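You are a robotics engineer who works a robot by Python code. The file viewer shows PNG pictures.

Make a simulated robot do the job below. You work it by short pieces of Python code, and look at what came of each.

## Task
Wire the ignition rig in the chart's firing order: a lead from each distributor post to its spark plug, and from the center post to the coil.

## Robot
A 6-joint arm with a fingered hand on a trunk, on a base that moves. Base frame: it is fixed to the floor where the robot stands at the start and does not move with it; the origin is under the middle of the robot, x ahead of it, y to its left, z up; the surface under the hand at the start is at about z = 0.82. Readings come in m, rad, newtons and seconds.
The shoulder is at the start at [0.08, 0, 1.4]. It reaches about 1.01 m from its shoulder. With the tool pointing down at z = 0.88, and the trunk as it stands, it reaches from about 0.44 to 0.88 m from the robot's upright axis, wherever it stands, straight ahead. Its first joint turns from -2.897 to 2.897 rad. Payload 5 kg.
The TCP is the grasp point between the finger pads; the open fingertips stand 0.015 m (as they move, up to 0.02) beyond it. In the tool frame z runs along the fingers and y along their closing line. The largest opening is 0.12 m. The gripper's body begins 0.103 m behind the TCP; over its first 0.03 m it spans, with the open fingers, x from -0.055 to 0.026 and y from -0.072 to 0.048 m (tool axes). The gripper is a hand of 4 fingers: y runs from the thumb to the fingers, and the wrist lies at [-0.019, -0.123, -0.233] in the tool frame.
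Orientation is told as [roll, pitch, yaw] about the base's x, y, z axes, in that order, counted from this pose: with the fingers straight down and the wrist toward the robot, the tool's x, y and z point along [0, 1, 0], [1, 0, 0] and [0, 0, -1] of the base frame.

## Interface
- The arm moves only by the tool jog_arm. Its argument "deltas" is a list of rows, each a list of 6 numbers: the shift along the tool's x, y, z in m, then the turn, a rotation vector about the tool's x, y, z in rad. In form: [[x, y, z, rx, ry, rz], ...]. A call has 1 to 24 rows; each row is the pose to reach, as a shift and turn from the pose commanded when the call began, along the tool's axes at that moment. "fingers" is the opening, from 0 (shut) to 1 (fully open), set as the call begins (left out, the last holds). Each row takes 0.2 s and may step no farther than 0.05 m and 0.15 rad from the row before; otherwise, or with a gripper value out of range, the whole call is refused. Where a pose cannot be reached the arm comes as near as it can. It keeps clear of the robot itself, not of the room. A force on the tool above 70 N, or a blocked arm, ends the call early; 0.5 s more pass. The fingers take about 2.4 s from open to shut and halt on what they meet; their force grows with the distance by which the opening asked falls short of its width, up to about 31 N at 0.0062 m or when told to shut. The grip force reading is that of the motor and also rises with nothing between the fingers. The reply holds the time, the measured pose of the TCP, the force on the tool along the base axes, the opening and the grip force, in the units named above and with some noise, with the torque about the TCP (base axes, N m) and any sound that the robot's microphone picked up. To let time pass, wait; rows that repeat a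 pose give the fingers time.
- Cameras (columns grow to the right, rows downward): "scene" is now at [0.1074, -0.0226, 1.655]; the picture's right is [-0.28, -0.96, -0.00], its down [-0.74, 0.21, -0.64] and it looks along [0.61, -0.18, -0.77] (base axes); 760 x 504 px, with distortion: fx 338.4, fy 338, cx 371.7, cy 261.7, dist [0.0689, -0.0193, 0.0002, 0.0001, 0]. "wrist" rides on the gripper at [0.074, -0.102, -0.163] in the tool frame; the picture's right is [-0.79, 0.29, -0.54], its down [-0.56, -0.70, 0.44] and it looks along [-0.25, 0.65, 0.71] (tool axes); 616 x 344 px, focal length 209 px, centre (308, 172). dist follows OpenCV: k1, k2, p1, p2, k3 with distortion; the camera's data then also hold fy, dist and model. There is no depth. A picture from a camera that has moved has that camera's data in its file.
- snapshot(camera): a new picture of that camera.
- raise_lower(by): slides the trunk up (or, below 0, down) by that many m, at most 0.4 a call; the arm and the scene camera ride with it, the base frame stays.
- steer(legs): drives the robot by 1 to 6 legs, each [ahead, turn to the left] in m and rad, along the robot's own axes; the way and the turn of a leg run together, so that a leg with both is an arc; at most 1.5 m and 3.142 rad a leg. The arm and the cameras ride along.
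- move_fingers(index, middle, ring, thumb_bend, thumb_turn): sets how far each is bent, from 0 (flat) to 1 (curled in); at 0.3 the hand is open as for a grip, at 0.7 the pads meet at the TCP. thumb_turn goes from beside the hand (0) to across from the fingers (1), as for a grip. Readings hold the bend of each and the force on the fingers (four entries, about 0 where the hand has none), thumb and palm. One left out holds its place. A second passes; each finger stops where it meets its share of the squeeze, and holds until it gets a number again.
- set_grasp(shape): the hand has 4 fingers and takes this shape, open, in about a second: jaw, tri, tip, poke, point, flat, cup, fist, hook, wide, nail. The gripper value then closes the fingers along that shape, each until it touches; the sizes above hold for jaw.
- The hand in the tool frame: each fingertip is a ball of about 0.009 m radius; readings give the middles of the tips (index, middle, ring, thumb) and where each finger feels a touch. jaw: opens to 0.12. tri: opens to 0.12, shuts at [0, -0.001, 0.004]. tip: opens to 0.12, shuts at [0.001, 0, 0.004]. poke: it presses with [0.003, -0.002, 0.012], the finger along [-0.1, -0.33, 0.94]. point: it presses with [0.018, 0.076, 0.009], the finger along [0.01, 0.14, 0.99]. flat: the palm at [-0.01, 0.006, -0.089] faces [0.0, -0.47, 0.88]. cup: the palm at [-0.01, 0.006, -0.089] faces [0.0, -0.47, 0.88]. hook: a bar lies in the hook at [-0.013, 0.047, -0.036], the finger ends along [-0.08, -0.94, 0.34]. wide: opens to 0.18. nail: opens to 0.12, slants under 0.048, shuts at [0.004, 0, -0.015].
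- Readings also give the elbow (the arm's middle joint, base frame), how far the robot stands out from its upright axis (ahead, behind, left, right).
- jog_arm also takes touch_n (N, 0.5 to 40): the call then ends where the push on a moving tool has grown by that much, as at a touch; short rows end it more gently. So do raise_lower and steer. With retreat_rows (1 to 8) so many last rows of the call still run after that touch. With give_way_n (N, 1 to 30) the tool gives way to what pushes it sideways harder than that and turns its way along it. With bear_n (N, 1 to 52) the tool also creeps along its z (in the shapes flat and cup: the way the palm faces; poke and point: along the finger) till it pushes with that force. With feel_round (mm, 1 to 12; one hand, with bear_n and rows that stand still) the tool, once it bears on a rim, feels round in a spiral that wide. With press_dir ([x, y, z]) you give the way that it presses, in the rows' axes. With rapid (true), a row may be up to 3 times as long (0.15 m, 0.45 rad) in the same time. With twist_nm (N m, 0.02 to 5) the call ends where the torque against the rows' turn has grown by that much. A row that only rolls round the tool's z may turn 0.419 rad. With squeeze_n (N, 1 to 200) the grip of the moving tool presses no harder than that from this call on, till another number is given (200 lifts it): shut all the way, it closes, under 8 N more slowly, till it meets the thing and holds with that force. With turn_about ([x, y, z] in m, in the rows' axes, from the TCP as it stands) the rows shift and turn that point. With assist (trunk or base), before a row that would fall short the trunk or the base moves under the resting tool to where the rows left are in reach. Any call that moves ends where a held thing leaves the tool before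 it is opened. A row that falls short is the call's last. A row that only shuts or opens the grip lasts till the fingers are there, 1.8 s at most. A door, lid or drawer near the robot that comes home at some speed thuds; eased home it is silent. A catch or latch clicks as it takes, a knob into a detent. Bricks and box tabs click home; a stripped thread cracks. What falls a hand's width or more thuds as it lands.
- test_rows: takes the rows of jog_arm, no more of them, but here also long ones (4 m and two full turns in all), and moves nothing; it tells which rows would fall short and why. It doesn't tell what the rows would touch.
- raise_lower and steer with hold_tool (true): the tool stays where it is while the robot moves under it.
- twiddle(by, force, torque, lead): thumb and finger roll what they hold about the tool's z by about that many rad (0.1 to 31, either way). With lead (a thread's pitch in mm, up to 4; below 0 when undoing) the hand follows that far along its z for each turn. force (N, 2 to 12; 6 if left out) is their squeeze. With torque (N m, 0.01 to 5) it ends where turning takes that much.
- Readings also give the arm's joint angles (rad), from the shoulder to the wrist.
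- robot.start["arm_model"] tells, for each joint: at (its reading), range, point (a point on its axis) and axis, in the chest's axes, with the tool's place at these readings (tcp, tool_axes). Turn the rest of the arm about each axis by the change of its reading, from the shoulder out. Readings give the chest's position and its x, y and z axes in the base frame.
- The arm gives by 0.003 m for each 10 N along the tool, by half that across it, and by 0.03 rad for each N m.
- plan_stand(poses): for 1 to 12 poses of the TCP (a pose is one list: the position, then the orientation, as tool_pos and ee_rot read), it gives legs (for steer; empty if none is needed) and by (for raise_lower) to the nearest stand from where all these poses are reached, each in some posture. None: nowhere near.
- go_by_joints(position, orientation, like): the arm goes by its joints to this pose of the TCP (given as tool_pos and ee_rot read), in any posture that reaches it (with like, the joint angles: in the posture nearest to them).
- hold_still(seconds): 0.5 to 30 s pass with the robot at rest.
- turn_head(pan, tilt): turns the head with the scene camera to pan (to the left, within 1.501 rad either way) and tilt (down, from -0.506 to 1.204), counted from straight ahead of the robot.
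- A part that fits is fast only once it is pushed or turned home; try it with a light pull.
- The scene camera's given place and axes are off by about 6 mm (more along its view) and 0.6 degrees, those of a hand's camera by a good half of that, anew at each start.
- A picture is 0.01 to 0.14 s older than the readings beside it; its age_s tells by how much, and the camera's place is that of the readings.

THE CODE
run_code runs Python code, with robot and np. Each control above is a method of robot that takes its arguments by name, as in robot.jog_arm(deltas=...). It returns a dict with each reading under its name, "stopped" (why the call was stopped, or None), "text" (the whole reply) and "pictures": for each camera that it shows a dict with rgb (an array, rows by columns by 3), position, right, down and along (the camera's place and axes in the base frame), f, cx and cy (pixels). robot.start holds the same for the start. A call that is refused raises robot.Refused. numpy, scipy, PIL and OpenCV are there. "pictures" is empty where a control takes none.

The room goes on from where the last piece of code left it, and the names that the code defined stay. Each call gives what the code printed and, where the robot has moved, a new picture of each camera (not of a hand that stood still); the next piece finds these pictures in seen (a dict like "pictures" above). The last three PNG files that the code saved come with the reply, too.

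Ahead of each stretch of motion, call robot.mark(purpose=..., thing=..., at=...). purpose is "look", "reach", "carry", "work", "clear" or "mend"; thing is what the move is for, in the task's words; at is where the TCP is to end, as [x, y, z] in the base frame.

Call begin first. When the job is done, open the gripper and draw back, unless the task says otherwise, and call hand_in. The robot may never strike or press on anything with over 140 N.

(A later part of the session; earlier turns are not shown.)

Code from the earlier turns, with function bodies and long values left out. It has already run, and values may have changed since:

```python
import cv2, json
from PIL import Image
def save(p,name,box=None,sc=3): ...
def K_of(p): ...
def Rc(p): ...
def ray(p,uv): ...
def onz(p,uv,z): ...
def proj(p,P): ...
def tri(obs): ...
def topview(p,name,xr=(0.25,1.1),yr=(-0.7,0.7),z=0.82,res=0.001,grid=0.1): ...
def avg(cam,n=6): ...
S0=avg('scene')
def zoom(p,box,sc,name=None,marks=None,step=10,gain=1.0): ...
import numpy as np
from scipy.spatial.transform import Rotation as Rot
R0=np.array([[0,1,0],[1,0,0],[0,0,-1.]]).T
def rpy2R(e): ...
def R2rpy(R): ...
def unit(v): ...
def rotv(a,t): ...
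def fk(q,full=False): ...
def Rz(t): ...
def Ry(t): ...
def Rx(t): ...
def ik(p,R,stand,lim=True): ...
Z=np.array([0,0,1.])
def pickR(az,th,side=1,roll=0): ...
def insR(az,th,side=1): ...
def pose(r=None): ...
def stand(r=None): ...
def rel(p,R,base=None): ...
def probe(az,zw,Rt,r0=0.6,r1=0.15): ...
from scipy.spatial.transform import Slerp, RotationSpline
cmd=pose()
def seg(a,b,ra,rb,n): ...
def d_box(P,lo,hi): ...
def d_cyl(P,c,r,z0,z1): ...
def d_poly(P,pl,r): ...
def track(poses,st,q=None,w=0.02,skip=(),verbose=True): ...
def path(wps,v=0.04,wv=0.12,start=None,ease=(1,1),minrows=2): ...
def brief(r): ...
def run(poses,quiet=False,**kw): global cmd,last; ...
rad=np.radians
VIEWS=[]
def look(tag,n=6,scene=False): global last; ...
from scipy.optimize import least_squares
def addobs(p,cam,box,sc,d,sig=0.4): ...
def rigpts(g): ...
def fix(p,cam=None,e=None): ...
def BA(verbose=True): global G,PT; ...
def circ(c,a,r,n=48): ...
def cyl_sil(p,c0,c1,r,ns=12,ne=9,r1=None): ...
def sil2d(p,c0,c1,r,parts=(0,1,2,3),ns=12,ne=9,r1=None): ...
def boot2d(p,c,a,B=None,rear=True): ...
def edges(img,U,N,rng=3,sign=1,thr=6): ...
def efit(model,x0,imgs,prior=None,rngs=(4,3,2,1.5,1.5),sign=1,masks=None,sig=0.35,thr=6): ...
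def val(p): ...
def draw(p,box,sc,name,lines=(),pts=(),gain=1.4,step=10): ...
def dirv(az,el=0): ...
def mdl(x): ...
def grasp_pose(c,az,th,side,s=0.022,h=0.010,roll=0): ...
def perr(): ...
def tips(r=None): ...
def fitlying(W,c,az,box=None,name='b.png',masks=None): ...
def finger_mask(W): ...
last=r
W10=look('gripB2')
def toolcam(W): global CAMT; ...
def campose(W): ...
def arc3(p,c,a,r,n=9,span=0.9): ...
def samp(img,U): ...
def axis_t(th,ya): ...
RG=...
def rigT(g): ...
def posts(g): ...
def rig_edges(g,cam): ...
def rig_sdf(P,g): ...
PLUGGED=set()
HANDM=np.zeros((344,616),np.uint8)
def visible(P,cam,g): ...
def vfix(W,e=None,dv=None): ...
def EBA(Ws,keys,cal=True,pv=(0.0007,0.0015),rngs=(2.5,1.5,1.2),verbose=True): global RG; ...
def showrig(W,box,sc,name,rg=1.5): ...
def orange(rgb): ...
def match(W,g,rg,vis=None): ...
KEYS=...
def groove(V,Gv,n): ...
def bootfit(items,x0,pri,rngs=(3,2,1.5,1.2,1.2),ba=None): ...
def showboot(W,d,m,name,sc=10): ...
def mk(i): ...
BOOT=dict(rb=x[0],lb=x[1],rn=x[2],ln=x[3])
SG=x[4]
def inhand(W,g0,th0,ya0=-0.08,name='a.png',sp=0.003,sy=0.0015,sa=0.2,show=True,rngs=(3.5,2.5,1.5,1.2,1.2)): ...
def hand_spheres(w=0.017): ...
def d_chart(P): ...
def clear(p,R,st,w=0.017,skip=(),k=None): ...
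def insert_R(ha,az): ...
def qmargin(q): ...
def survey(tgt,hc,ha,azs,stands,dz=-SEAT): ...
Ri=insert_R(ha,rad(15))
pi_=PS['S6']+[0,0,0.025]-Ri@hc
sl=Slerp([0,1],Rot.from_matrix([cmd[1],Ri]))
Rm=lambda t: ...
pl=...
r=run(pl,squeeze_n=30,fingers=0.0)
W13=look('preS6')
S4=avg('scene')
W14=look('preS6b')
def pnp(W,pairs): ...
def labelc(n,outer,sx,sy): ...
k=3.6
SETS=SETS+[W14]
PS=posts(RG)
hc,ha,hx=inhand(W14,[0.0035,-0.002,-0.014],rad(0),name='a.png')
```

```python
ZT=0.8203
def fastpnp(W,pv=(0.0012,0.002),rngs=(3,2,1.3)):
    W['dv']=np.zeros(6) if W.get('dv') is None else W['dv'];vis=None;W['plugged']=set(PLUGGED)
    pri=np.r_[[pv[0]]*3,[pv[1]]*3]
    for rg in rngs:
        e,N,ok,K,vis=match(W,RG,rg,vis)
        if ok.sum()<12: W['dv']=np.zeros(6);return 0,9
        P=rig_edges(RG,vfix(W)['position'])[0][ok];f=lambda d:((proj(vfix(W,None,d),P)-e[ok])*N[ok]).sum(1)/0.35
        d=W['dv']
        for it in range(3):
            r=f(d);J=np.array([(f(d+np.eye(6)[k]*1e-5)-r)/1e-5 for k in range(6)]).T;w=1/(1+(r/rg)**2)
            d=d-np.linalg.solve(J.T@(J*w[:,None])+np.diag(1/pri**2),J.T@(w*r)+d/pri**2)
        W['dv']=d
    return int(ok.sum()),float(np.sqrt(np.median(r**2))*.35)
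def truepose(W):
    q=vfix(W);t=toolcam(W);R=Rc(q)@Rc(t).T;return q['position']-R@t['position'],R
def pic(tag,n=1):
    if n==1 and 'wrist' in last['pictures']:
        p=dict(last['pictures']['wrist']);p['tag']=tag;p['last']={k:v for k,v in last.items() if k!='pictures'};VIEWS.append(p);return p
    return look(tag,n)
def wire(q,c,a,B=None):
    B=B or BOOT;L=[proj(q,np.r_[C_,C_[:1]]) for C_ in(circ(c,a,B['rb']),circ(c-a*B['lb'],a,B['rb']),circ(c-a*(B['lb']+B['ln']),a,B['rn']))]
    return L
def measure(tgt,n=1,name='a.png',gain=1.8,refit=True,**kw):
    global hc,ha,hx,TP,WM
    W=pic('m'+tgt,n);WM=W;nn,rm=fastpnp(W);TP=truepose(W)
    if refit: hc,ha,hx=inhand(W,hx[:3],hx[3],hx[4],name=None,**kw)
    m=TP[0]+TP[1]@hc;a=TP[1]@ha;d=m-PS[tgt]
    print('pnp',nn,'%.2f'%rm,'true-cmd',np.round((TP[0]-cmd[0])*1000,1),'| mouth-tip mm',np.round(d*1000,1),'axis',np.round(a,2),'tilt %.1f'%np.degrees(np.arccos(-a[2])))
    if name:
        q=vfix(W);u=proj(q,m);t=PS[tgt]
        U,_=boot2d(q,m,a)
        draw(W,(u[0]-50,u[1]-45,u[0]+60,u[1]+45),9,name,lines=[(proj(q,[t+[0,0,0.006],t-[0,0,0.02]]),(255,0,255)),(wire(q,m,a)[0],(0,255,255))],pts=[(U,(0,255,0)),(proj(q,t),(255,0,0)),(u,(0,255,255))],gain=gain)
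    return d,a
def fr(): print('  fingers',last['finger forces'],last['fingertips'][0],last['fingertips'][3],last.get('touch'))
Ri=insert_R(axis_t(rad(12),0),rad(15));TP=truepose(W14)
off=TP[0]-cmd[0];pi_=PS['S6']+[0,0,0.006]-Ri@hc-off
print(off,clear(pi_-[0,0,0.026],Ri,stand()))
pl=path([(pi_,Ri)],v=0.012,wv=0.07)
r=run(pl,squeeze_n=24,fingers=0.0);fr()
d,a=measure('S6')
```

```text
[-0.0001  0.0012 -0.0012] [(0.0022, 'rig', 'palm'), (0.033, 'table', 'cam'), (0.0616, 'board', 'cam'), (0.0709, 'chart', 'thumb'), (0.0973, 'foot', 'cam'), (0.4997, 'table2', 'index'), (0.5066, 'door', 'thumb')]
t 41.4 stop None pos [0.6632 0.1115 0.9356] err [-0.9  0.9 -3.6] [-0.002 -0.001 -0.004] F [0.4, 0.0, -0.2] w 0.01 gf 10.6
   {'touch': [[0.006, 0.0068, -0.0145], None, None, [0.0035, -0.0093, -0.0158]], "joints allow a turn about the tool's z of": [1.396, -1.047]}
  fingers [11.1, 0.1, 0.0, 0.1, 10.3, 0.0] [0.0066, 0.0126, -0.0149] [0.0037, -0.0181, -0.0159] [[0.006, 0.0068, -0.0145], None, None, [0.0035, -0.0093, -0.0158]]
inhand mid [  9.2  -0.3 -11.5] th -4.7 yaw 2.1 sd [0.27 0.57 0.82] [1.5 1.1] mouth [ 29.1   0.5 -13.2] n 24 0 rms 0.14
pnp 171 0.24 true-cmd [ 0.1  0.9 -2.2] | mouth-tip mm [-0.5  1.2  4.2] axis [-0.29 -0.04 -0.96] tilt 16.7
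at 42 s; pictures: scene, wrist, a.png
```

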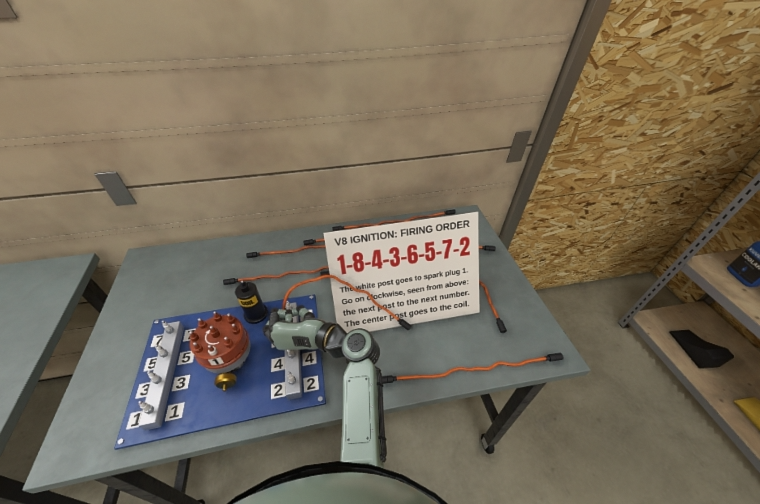

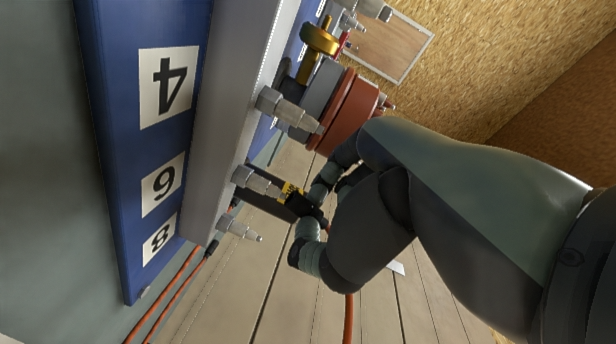

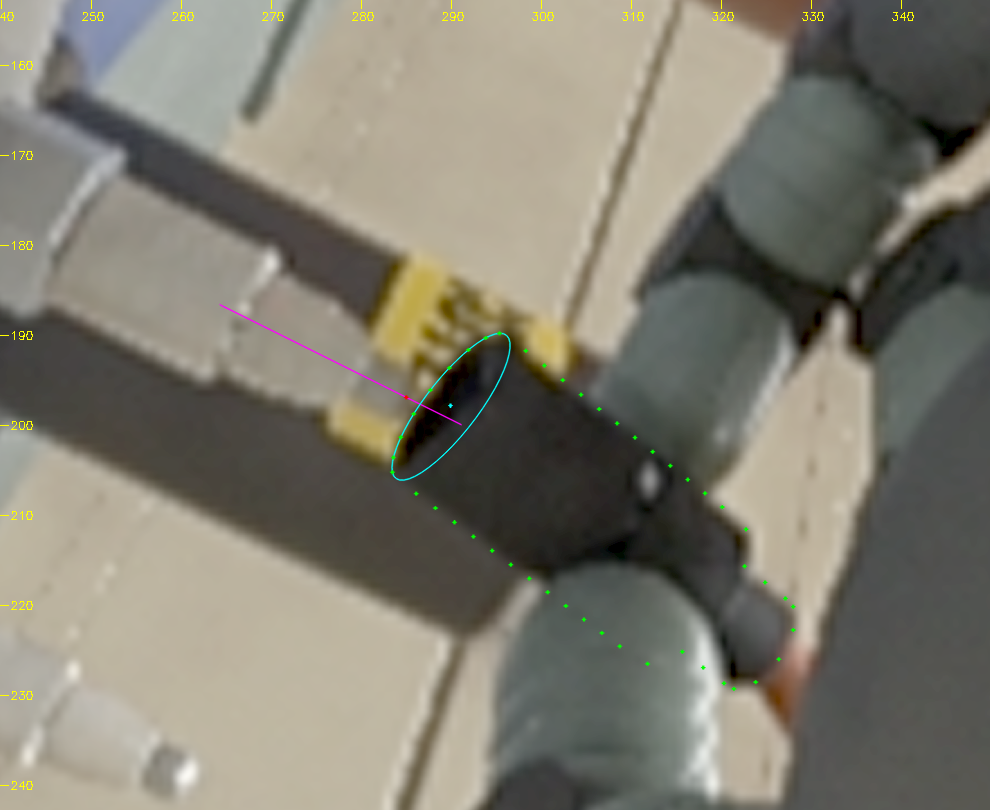

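```python
robot.mark(purpose="work",thing="lead boot onto spark plug 6",at=list(cmd[0]-[0.007,0,0.023]))
p0,Rk=cmd;b=p0-np.r_[d[:2],0];lean=np.r_[a[:2],0]*0.0237
rows=[(b+[0,0,-0.003],Rk),(b+[0,0,-0.006],Rk),(b+[0,0,-0.009]+lean*0.15,Rk),(b+[0,0,-0.012]+lean*0.5,Rk),(b+[0,0,-0.015]+lean*0.85,Rk),(b+[0,0,-0.017]+lean,Rk)]
r=run(rows,touch_n=5);fr();print(r['ft_torque'])
hx[3]=rad(5)
d,a=measure('S6')
```

```text
t 43.3 stop None pos [0.6591 0.1097 0.9216] err [ 1.3  1.2 -0.6] [-0.002 -0.001 -0.004] F [0.8, 0.7, 5.0] w 0.0082 gf 23.7
   {'touch': [[0.0048, 0.0068, -0.014], None, None, [0.003, -0.0104, -0.0156]], "joints allow a turn about the tool's z of": [1.396, -0.873]}
  fingers [15.0, 0.0, 0.0, 0.0, 14.9, 0.0] [0.0045, 0.0117, -0.0153] [0.0034, -0.0166, -0.0173] [[0.0048, 0.0068, -0.014], None, None, [0.003, -0.0104, -0.0156]]
[0.01, 0.0, 0.0]
inhand mid [  9.5  -0.3 -10.7] th 12.2 yaw -0.2 sd [0.81 1.05 1.46] [5.1 3.3] mouth [29.1 -0.4 -6.5] n 16 0 rms 0.13
pnp 139 0.17 true-cmd [1.5 1.7 0.5] | mouth-tip mm [  1.2   0.8 -11.5] axis [ 0.01  0.   -1.  ] tilt 0.5
at 43 s; pictures: scene, wrist, a.png
```

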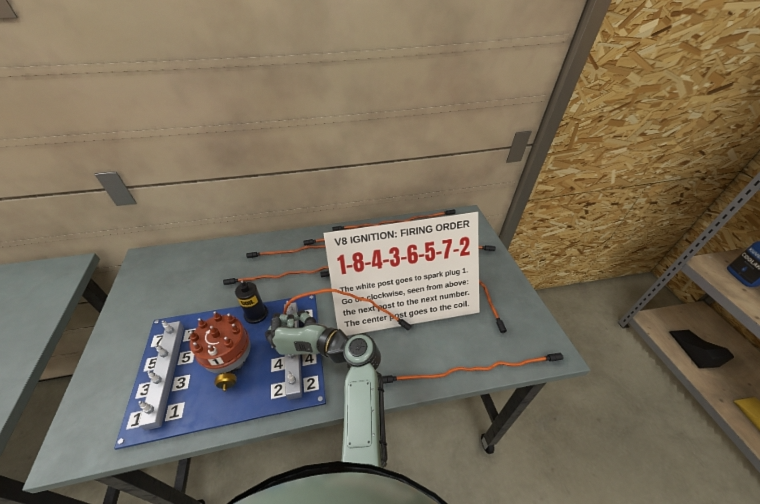

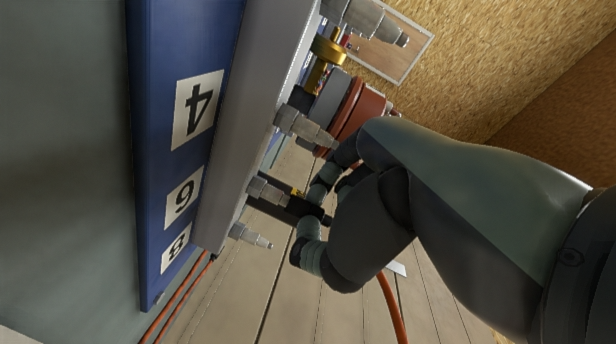

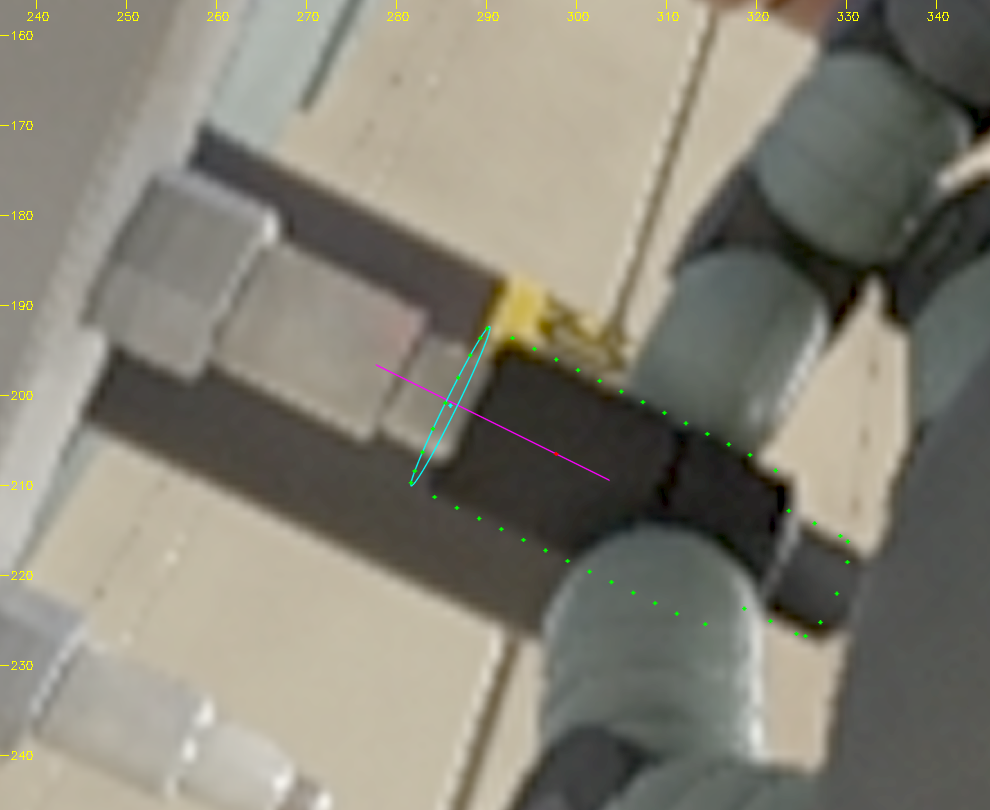

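```python
p0,Rk=cmd
r=run([(p0+[-0.0005,-0.0005,-z],Rk) for z in(0.003,0.006,0.008,0.010,0.012,0.014)],touch_n=14);fr();print(r['text'])
d,a=measure('S6')
```

```text
t 45.3 stop None pos [0.6579 0.1104 0.9135] err [0.6 2.4 5.3] [-0.002 -0.006 -0.005] F [1.0, 0.4, 12.3] w 0.0083 gf 24.0
   {'touch': [[0.0043, 0.0077, -0.0152], None, None, [0.0023, -0.0089, -0.0168]], "joints allow a turn about the tool's z of": [1.396, -0.873], 'heard': 'snap'}
  fingers [22.4, 0.0, 0.1, 0.0, 21.7, 0.0] [0.0045, 0.0117, -0.0153] [0.002, -0.0155, -0.0174] [[0.0043, 0.0077, -0.0152], None, None, [0.0023, -0.0089, -0.0168]]
t: 45.3
tool_pos: [0.6579, 0.1104, 0.9135]
ee_rot: [-1.367, 0.004, 1.828]
wrist_force: [1.0, 0.4, 12.3]
ft_torque: [0.02, 0.17, -0.02]
gripper_width: 0.0083
grasp_force: 24.0
shape: nail
bend: [0.74, 1.0, 1.0, 0.48, 1.0]
finger forces: [22.4, 0.0, 0.1, 0.0, 21.7, 0.0]
fingertips: [[0.0045, 0.0117, -0.0153], [-0.0113, -0.0029, -0.07], [-0.0335, -0.0045, -0.0785], [0.002, -0.0155, -0.0174]]
touch: [[0.0043, 0.0077, -0.0152], -, -, [0.0023, -0.0089, -0.0168]]
joint angles: [0.168, 0.047, 0.0, 1.59, 1.353, -1.101, -2.857]
elbow: [0.1393, -0.0121, 0.9963]
joints allow a turn about the tool's z of: [1.396, -0.873]
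trunk travel left (down, up): [-0.679, 0.161]
robot x, y, heading: [-0.0013, 0.0014, 0.003]
stands out: [0.665, 0.296, 0.338, 0.338]
chest position: [-0.0009, 0.0019, 1.3998]
chest axes: [[1.0, 0.0001, 0.0013], [-0.0001, 1.0, -0.0001], [-0.0013, 0.0001, 1.0]]
head pan, tilt: [-0.201, 0.799]
heard: snap
inhand mid [  7.6  -0.2 -12.1] th 12.9 yaw -0.5 sd [0.88 1.02 1.39] [3.1 2.1] mouth [27.1 -0.4 -7.6] n 23 0 rms 0.27
pnp 113 0.14 true-cmd [1.9 2.2 5.6] | mouth-tip mm [  0.5   0.6 -18.2] axis [ 0.03 -0.   -1.  ] tilt 1.5
at 45 s; pictures: scene, wrist, a.png
```

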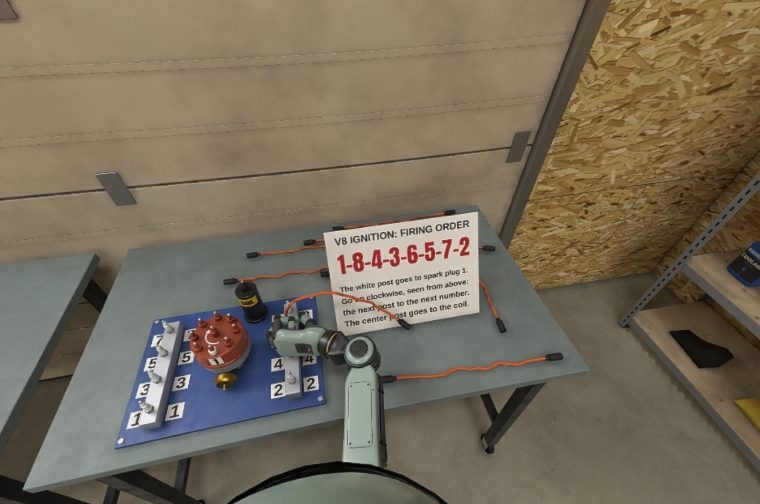

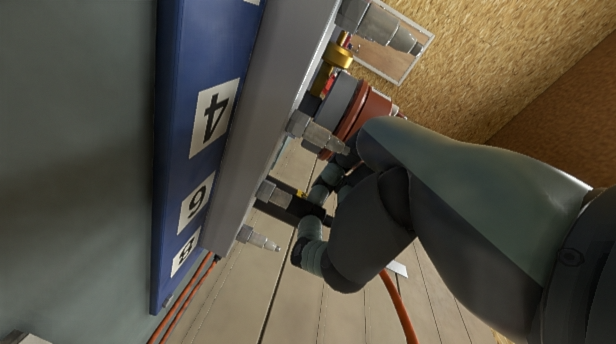

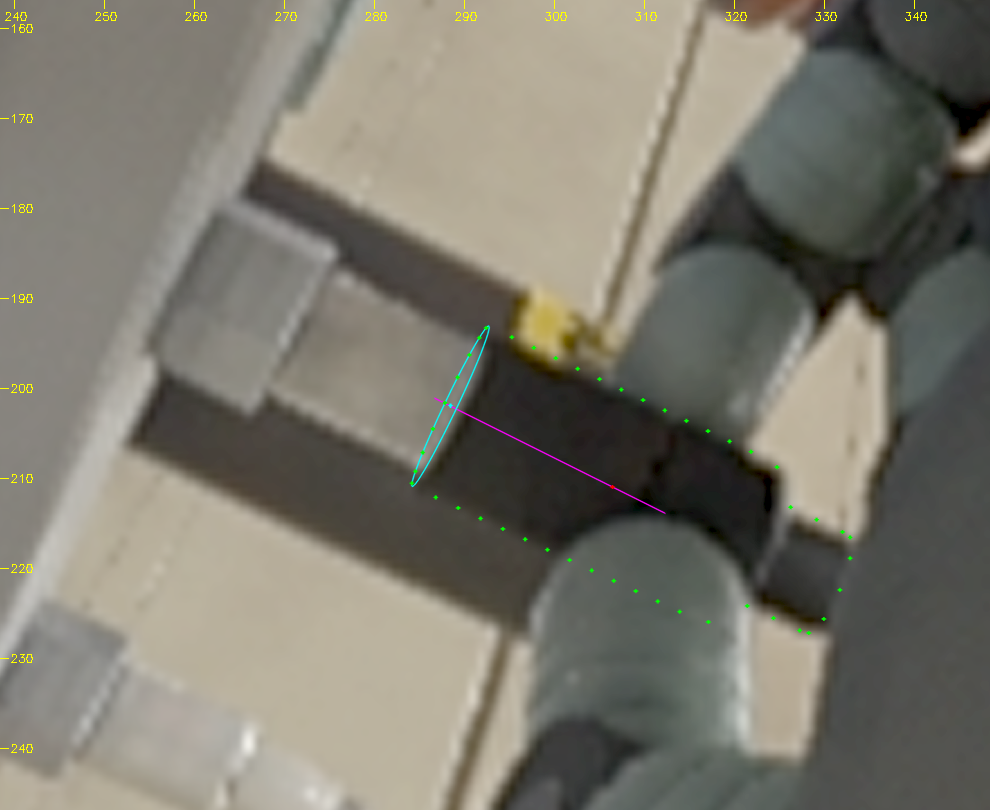

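```python
PLUGGED.add('S6')
def scene(n=4,pn=True):
    S=avg('scene',n);S['tag']='scene';S['dv']=S0['dv'].copy();return S
S5=scene();zoom(S5,(270,260,450,350),8,'a.png',gain=1.3)
q=vfix(S5);print(onz(q,(408.5,326.5),0.826),onz(q,(399,320),0.835))
```

```text
[ 0.6186 -0.2209  0.826 ] [ 0.6395 -0.1977  0.835 ]
at 45 s; pictures: a.png
```

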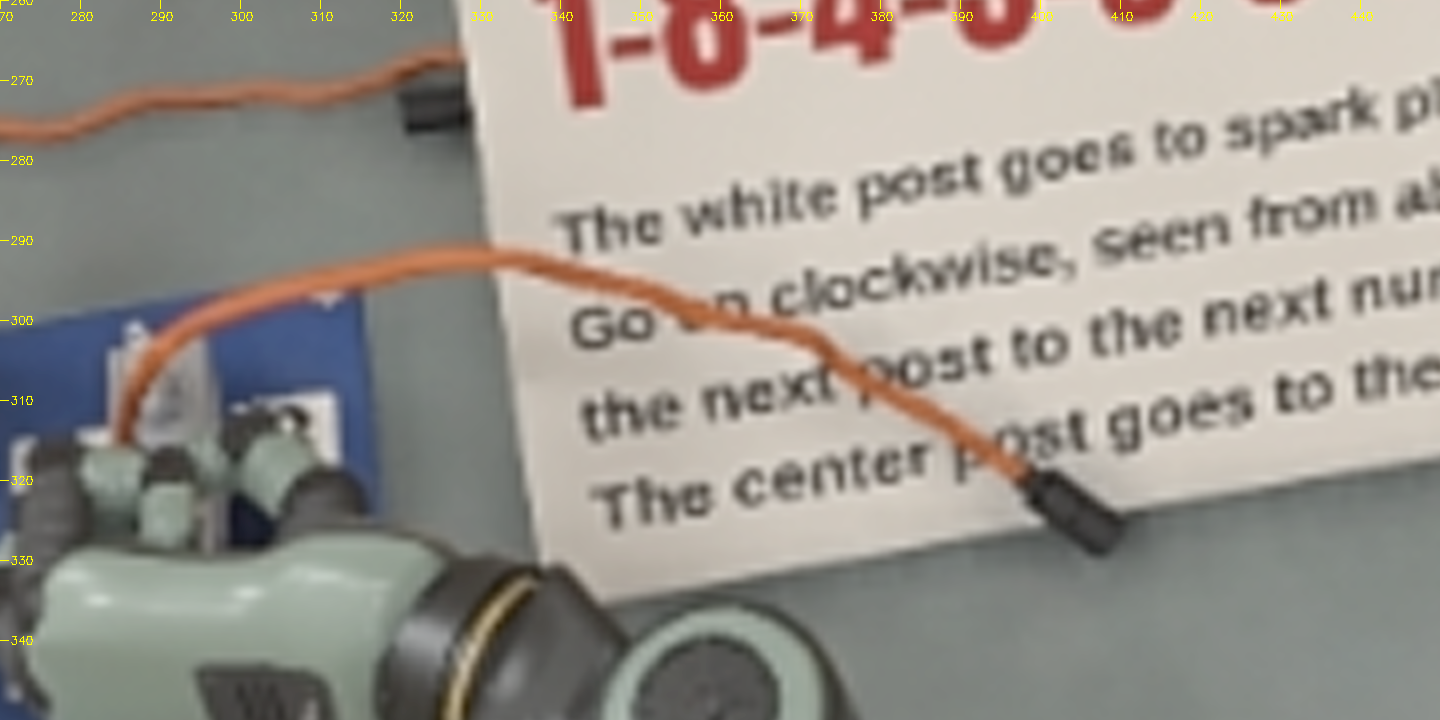

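```python
robot.mark(purpose="clear",thing="lead boot on spark plug 6",at=list(cmd[0]+[-0.05,-0.015,0.035]))
p0,Rk=cmd
r=run([(p0+[0,0,0.004],Rk),(p0+[0,0,0.006],Rk),(p0+[0,0,0.006],Rk)],fingers=0.27);fr()
Rv=Ry(rad(-30))@R0;pv_=np.array([0.54,-0.19,0.91])
p0=cmd[0];sl=Slerp([0,1],Rot.from_matrix([Rk,Rv]))
pl=path([(p0-0.025*Rk[:,2]+[0,0,0.012],Rk),(p0-0.07*Rk[:,2]+[0,-0.02,0.045],Rm(0.12)),([0.55,-0.08,0.965],Rm(0.6)),(pv_,Rv)],v=0.04,wv=0.135)
t=track(pl,stand(),w=0.033)
```

```text
t 46.6 stop None pos [0.6572 0.109  0.9114] err [-0.1  1.  -2.8] [-0.001  0.    -0.005] F [0.6, 0.6, 0.4] w 0.0317 gf 0.1
   {"joints allow a turn about the tool's z of": [1.396, -0.873]}
  fingers [0.0, 0.0, 0.0, 0.1, 0.0, 0.0] [0.0032, 0.0239, -0.0157] [0.0021, -0.0273, -0.0158] None
rows 17 joint margin 0.01 (8, 1) max dq 0.16 end q [ 0.73 -0.15  0.    2.    0.82 -0.99 -0.87] 
 clear [(0.0108, 'rig', 'itip', 0), (0.0418, 'table', 'cam', 0), (0.0665, 'chart', 'thumb', 0), (0.0709, 'board', 'cam', 0), (0.1045, 'foot', 'thumb', 0), (0.5024, 'table2', 'index', 0)]
at 47 s; pictures: scene, wrist
```

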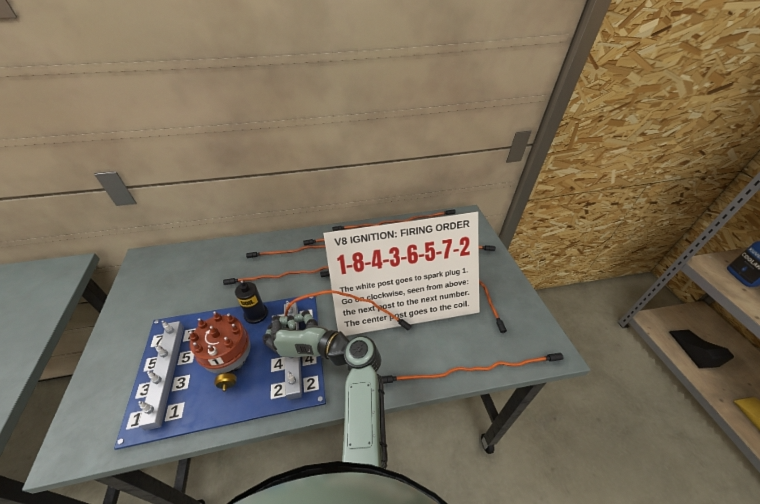

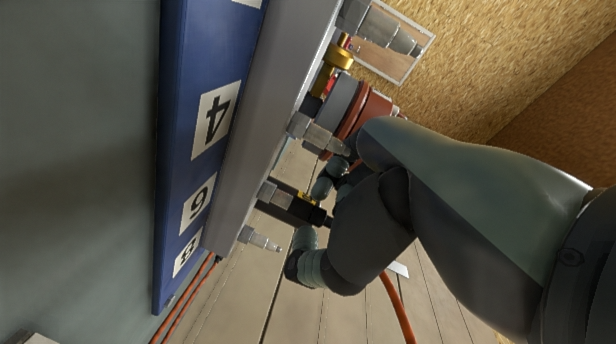

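```python
Rv=Ry(rad(-25))@R0;pv_=np.array([0.55,-0.2,0.905]);sl=Slerp([0,1],Rot.from_matrix([Rk,Rv]))
pl=path([(p0-0.025*Rk[:,2]+[0,0,0.012],Rk),(p0-0.06*Rk[:,2]+[0,-0.02,0.045],Rm(0.12)),([0.575,-0.09,0.965],Rm(0.6)),(pv_,Rv)],v=0.04,wv=0.135)
t=track(pl,stand(),w=0.033)
robot.mark(purpose="reach",thing="free boot of the lead on plug 6",at=[0.62,-0.205,0.845])
r=run(pl)
W15=look('tail6',3);S6=scene();save(W15,'a.png',None,2.4);zoom(S6,(260,260,450,390),7,'b.png',gain=1.3)
```

```text
rows 18 joint margin 0.08 (7, 1) max dq 0.17 end q [ 0.7  -0.08  0.    1.98  0.71 -1.06 -0.78] 
 clear [(0.0105, 'rig', 'itip', 0), (0.0413, 'table', 'cam', 0), (0.0663, 'chart', 'thumb', 0), (0.0704, 'board', 'cam', 0), (0.1042, 'foot', 'thumb', 0), (0.5022, 'table2', 'index', 0)]
t 50.6 stop None pos [ 0.5486 -0.1981  0.9045] err [-1.4  1.9 -0.5] [ 0.002  0.001 -0.004] F [-0.2, -0.1, 0.4] w 0.0335 gf 0.0
   {"joints allow a turn about the tool's z of": [2.269, -1.571]}
at 51 s; pictures: scene, wrist, a.png, b.png
```

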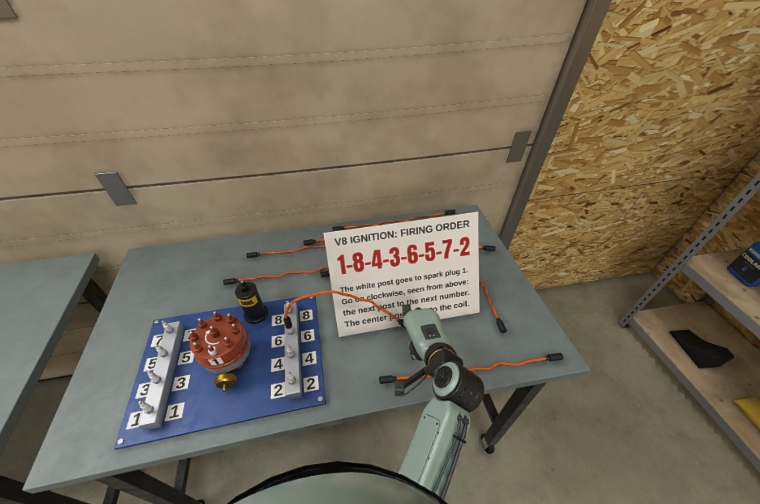

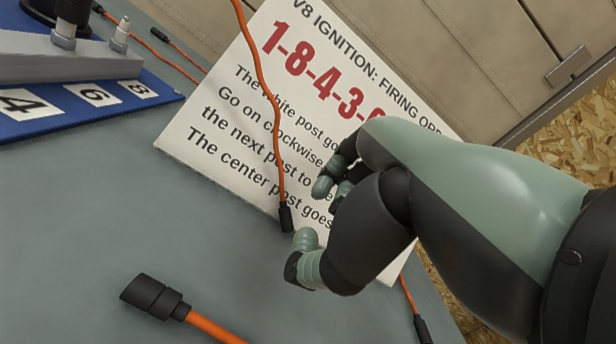

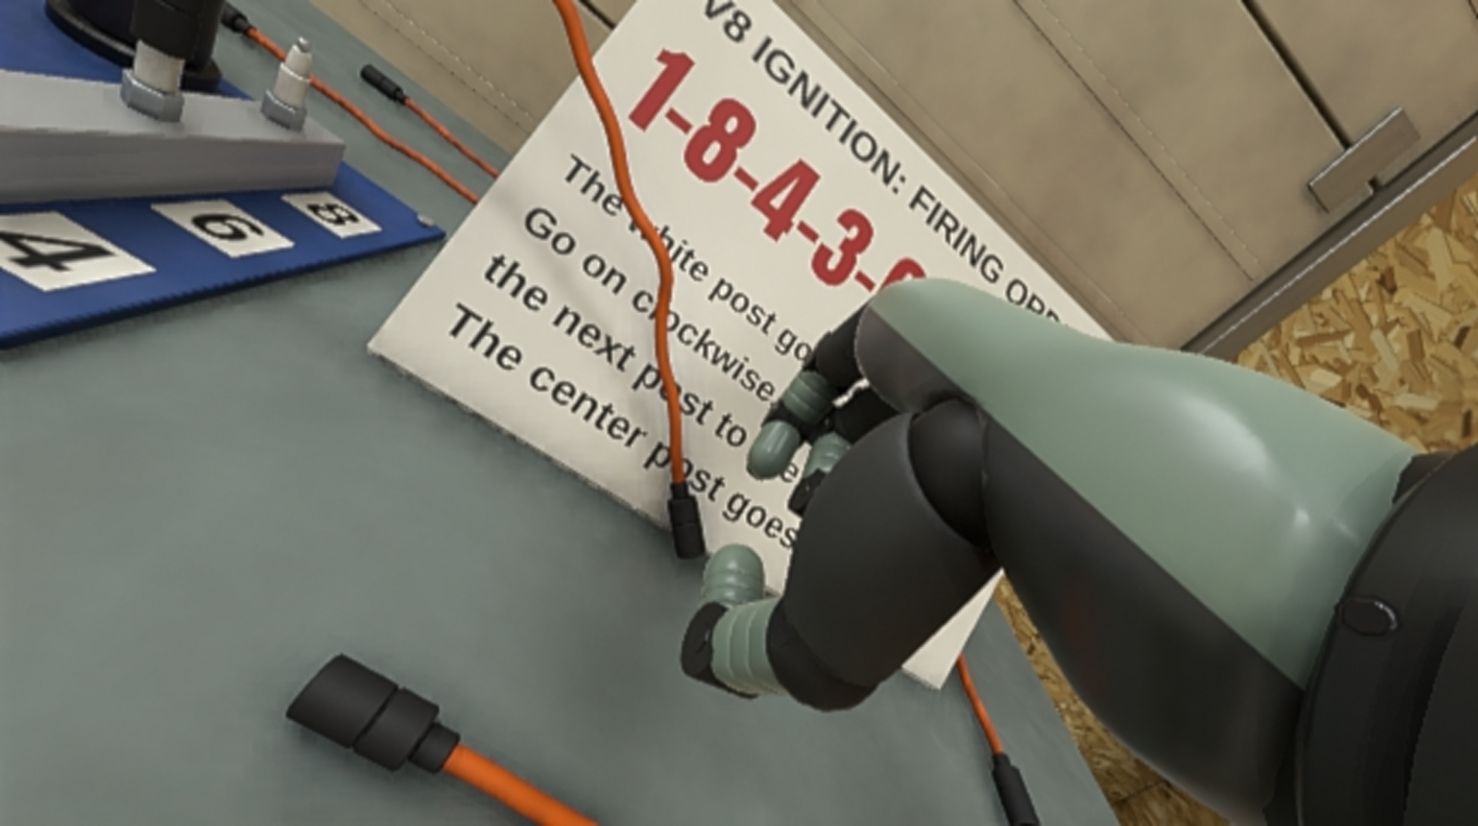

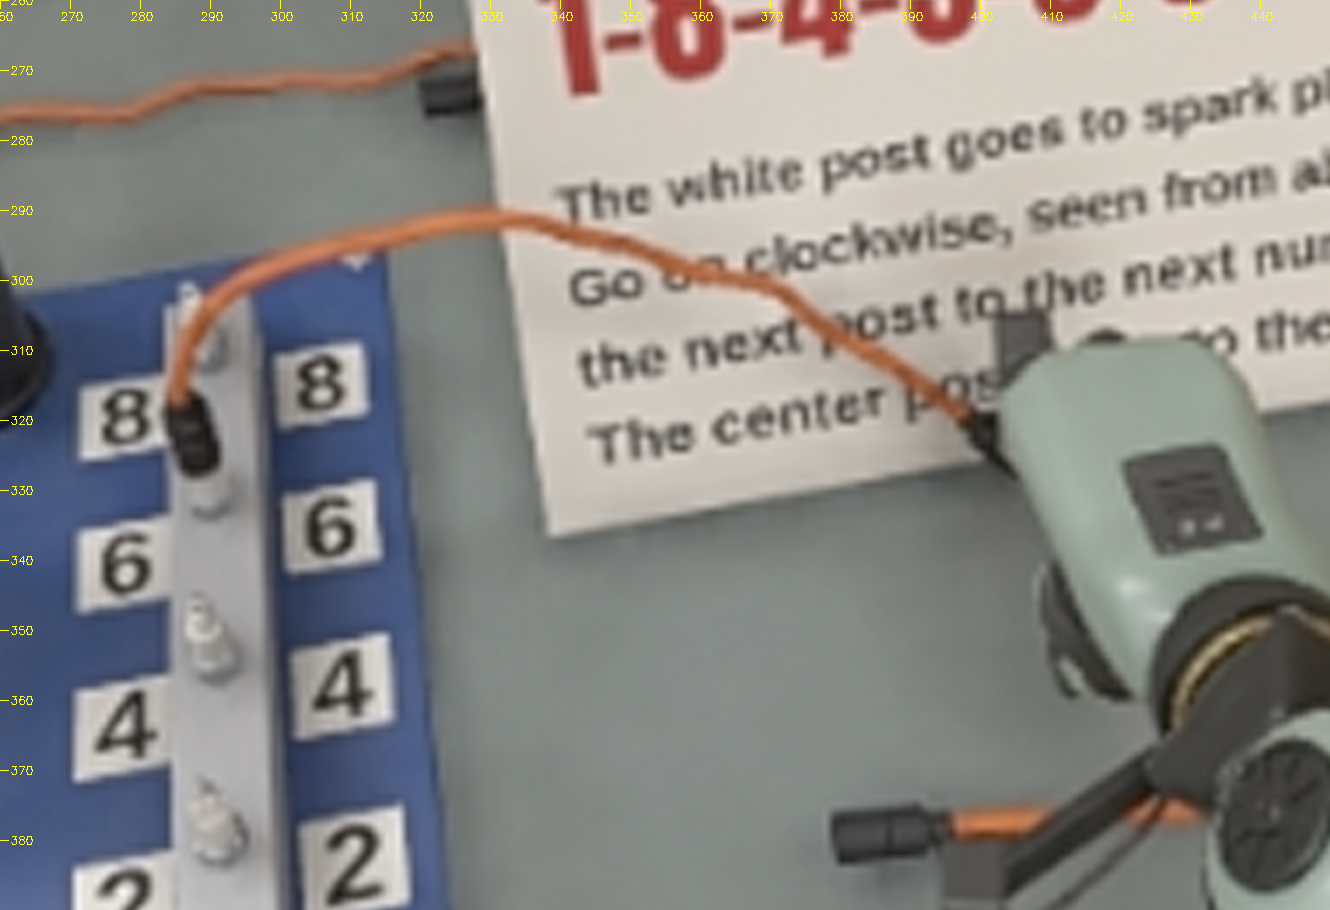

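```python
print(fastpnp(W15),W15['dv']*1000)
mS=np.zeros((504,760),np.uint8);mS[300:,262:400]=1;S5['mask']=mS
def scenepnp(S):
    d0=S0['dv'].copy();S['dv']=d0;r=fastpnp(S,pv=(0.004,0.005),rngs=(2,1.3));return r
print(scenepnp(S5),S5['dv']*1000)
def fitfree(items,c0,a0,name='a.png',sp=0.006,sa=0.25,rngs=(3,2,1.5,1.2,1.2),ontable=False):
    a0=unit(a0);u=unit(np.cross(a0,Z));v=np.cross(a0,u)
    def fn(x):
        a=unit(a0+x[3]*u+x[4]*v);c=x[:3]+a*0.02
        if ontable: c=c.copy();c[2]=ZT+BOOT['rb']*np.sqrt(1-a[2]**2)
        return c,a,BOOT,SG
    its=[(W,vfix(W),fn) for W in items]
    x,sd,D,M,rm=bootfit(its,np.r_[np.array(c0)-a0*0.02,0,0],[sp]*3+[sa]*2,rngs);c,a,_,_=fn(x)
    if name: Image.fromarray(np.hstack([showboot(W,d,m,None,8)[:555,:715] for W,d,m in zip(items,D,M)])).save(name)
    print('boot mouth',c,'axis',a,'az %.1f el %.1f'%(np.degrees(np.arctan2(a[1],a[0])),np.degrees(np.arcsin(a[2]))),'sd',np.round(sd[:3]*1000,1),np.round(np.degrees(sd[3:]),1),'n',[int(d[1].sum()) for d in D],'rms %.2f'%rm)
    return c,a
m_,e=tri([(vfix(W15),(287.5,231)),(vfix(S5),(409,327))]);n_,e2=tri([(vfix(W15),(283,201.5)),(vfix(S5),(398.7,319.7))]);print(m_,e,n_,e2,np.linalg.norm(m_-n_))
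cb,ab=fitfree([W15,S5],m_,m_-n_)
print('chart gap',d_chart(np.array([cb-ab*s_ for s_ in(0,0.022,0.042,0.08)])))
from scipy.ndimage import distance_transform_edt
from scipy.interpolate import BSpline
def fitcable(views,e0,a0,e1,a1,init=None,L=0.41,nc=7,name=None,boxes=None):
    """e0,e1: cable ends (neck ends); a0,a1 boot axes"""
    k=3;n=nc+4;kn=np.r_[[0]*k,np.linspace(0,1,n-k+1),[1]*k];Bm=BSpline.design_matrix(np.linspace(0,1,60),kn,k).toarray()
    h=L/(n-k)/3
    def curve(x): return Bm@np.vstack([e0,e0-a0*h,x.reshape(-1,3),e1-a1*h,e1])
    if init is None:
        t=np.linspace(0,1,nc+2)[1:-1,None];dd=np.linalg.norm(e1-e0);H=np.sqrt(max(L*L-dd*dd,0))*0.42
        init=e0+(e1-e0)*(0.5-0.5*np.cos(np.pi*t))+Z*H*np.sin(np.pi*t)**0.7
    DT=[distance_transform_edt(~orange(W['rgb']))-np.minimum(distance_transform_edt(orange(W['rgb'])),3) for W in views];Qs=[vfix(W) for W in views]
    x=np.array(init).ravel()
    for sc in(15,6,3):
        def res(x):
            C=curve(x);r=[]
            for q,dt in zip(Qs,DT):
                U=proj(q,C);H_,W_=dt.shape;ins=(U[:,0]>0)&(U[:,1]>0)&(U[:,0]<W_-1)&(U[:,1]<H_-1)
                if 'dist' not in q: ins&=samp(HANDM.astype(float),U)<0.5
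                dd=samp(dt,U)+3;r.append(np.where(ins,sc*np.arctan(dd/sc),sc*np.arctan(3/sc))/1.5)
            sl_=np.linalg.norm(np.diff(C,axis=0),axis=1);r.append((sl_-L/59)/0.0008);r.append(np.diff(C,2,axis=0).ravel()/0.0012)
            return np.concatenate(r)
        x=least_squares(res,x,x_scale=0.01,max_nfev=40).x
    C=curve(x)
    if name:
        ims=[]
        for W,q in zip(views,Qs):
            o=cv2.resize(W['rgb'],None,fx=2,fy=2,interpolation=cv2.INTER_CUBIC)
            for u in proj(q,C): cv2.circle(o,(int(u[0]*2),int(u[1]*2)),2,(0,255,0),-1)
            ims.append(cv2.copyMakeBorder(o,0,0,0,1520-o.shape[1],cv2.BORDER_CONSTANT))
        Image.fromarray(np.vstack(ims)).save(name)
    return C
def neck(k): return PS[k]+[0,0,-0.018+0.0423]
C6=fitcable([W15,S6],neck('S6'),-Z,cb-ab*0.0423,ab,name='b.png');print(C6[::4],np.linalg.norm(np.diff(C6,axis=0),axis=1).sum())
```

```text
(77, 0.09323977106606234) [-0.2343 -0.4807  0.2768  0.6102 -0.3758 -0.0725]
(132, 0.10852725886435212) [-0.321  -4.075   0.7343 -3.8377 -2.2895  1.3471]
[ 0.6196 -0.223   0.822 ] [array([-0.1, -0.2]), array([0.1, 0. ])] [ 0.6299 -0.1927  0.853 ] [array([0.3, 0.2]), array([-0.2, -0. ])] 0.04454973993941751
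boot mouth [ 0.6182 -0.2212  0.8251] axis [-0.2666 -0.7041 -0.6581] az -110.7 el -41.2 sd [0.3 0.1 0.3] [1.  0.6] n [46, 46] rms 0.12
chart gap [0.0046 0.0066 0.0085 0.012 ]
[[ 0.6463  0.106   0.9314]
 [ 0.6432  0.102   0.9587]
 [ 0.633   0.0926  0.983 ]
 [ 0.6171  0.0794  1.0018]
 [ 0.6041  0.0592  1.0145]
 [ 0.5992  0.0317  1.0208]
 [ 0.6012  0.0025  1.0202]
 [ 0.6072 -0.0246  1.0127]
 [ 0.6134 -0.0492  0.9993]
 [ 0.6186 -0.0719  0.9815]
 [ 0.6232 -0.094   0.9617]
 [ 0.6268 -0.1158  0.9406]
 [ 0.6291 -0.1369  0.9184]
 [ 0.6312 -0.1573  0.8943]
 [ 0.6323 -0.1768  0.8691]] 0.43341747114488255
at 51 s; pictures: a.png, b.png
```

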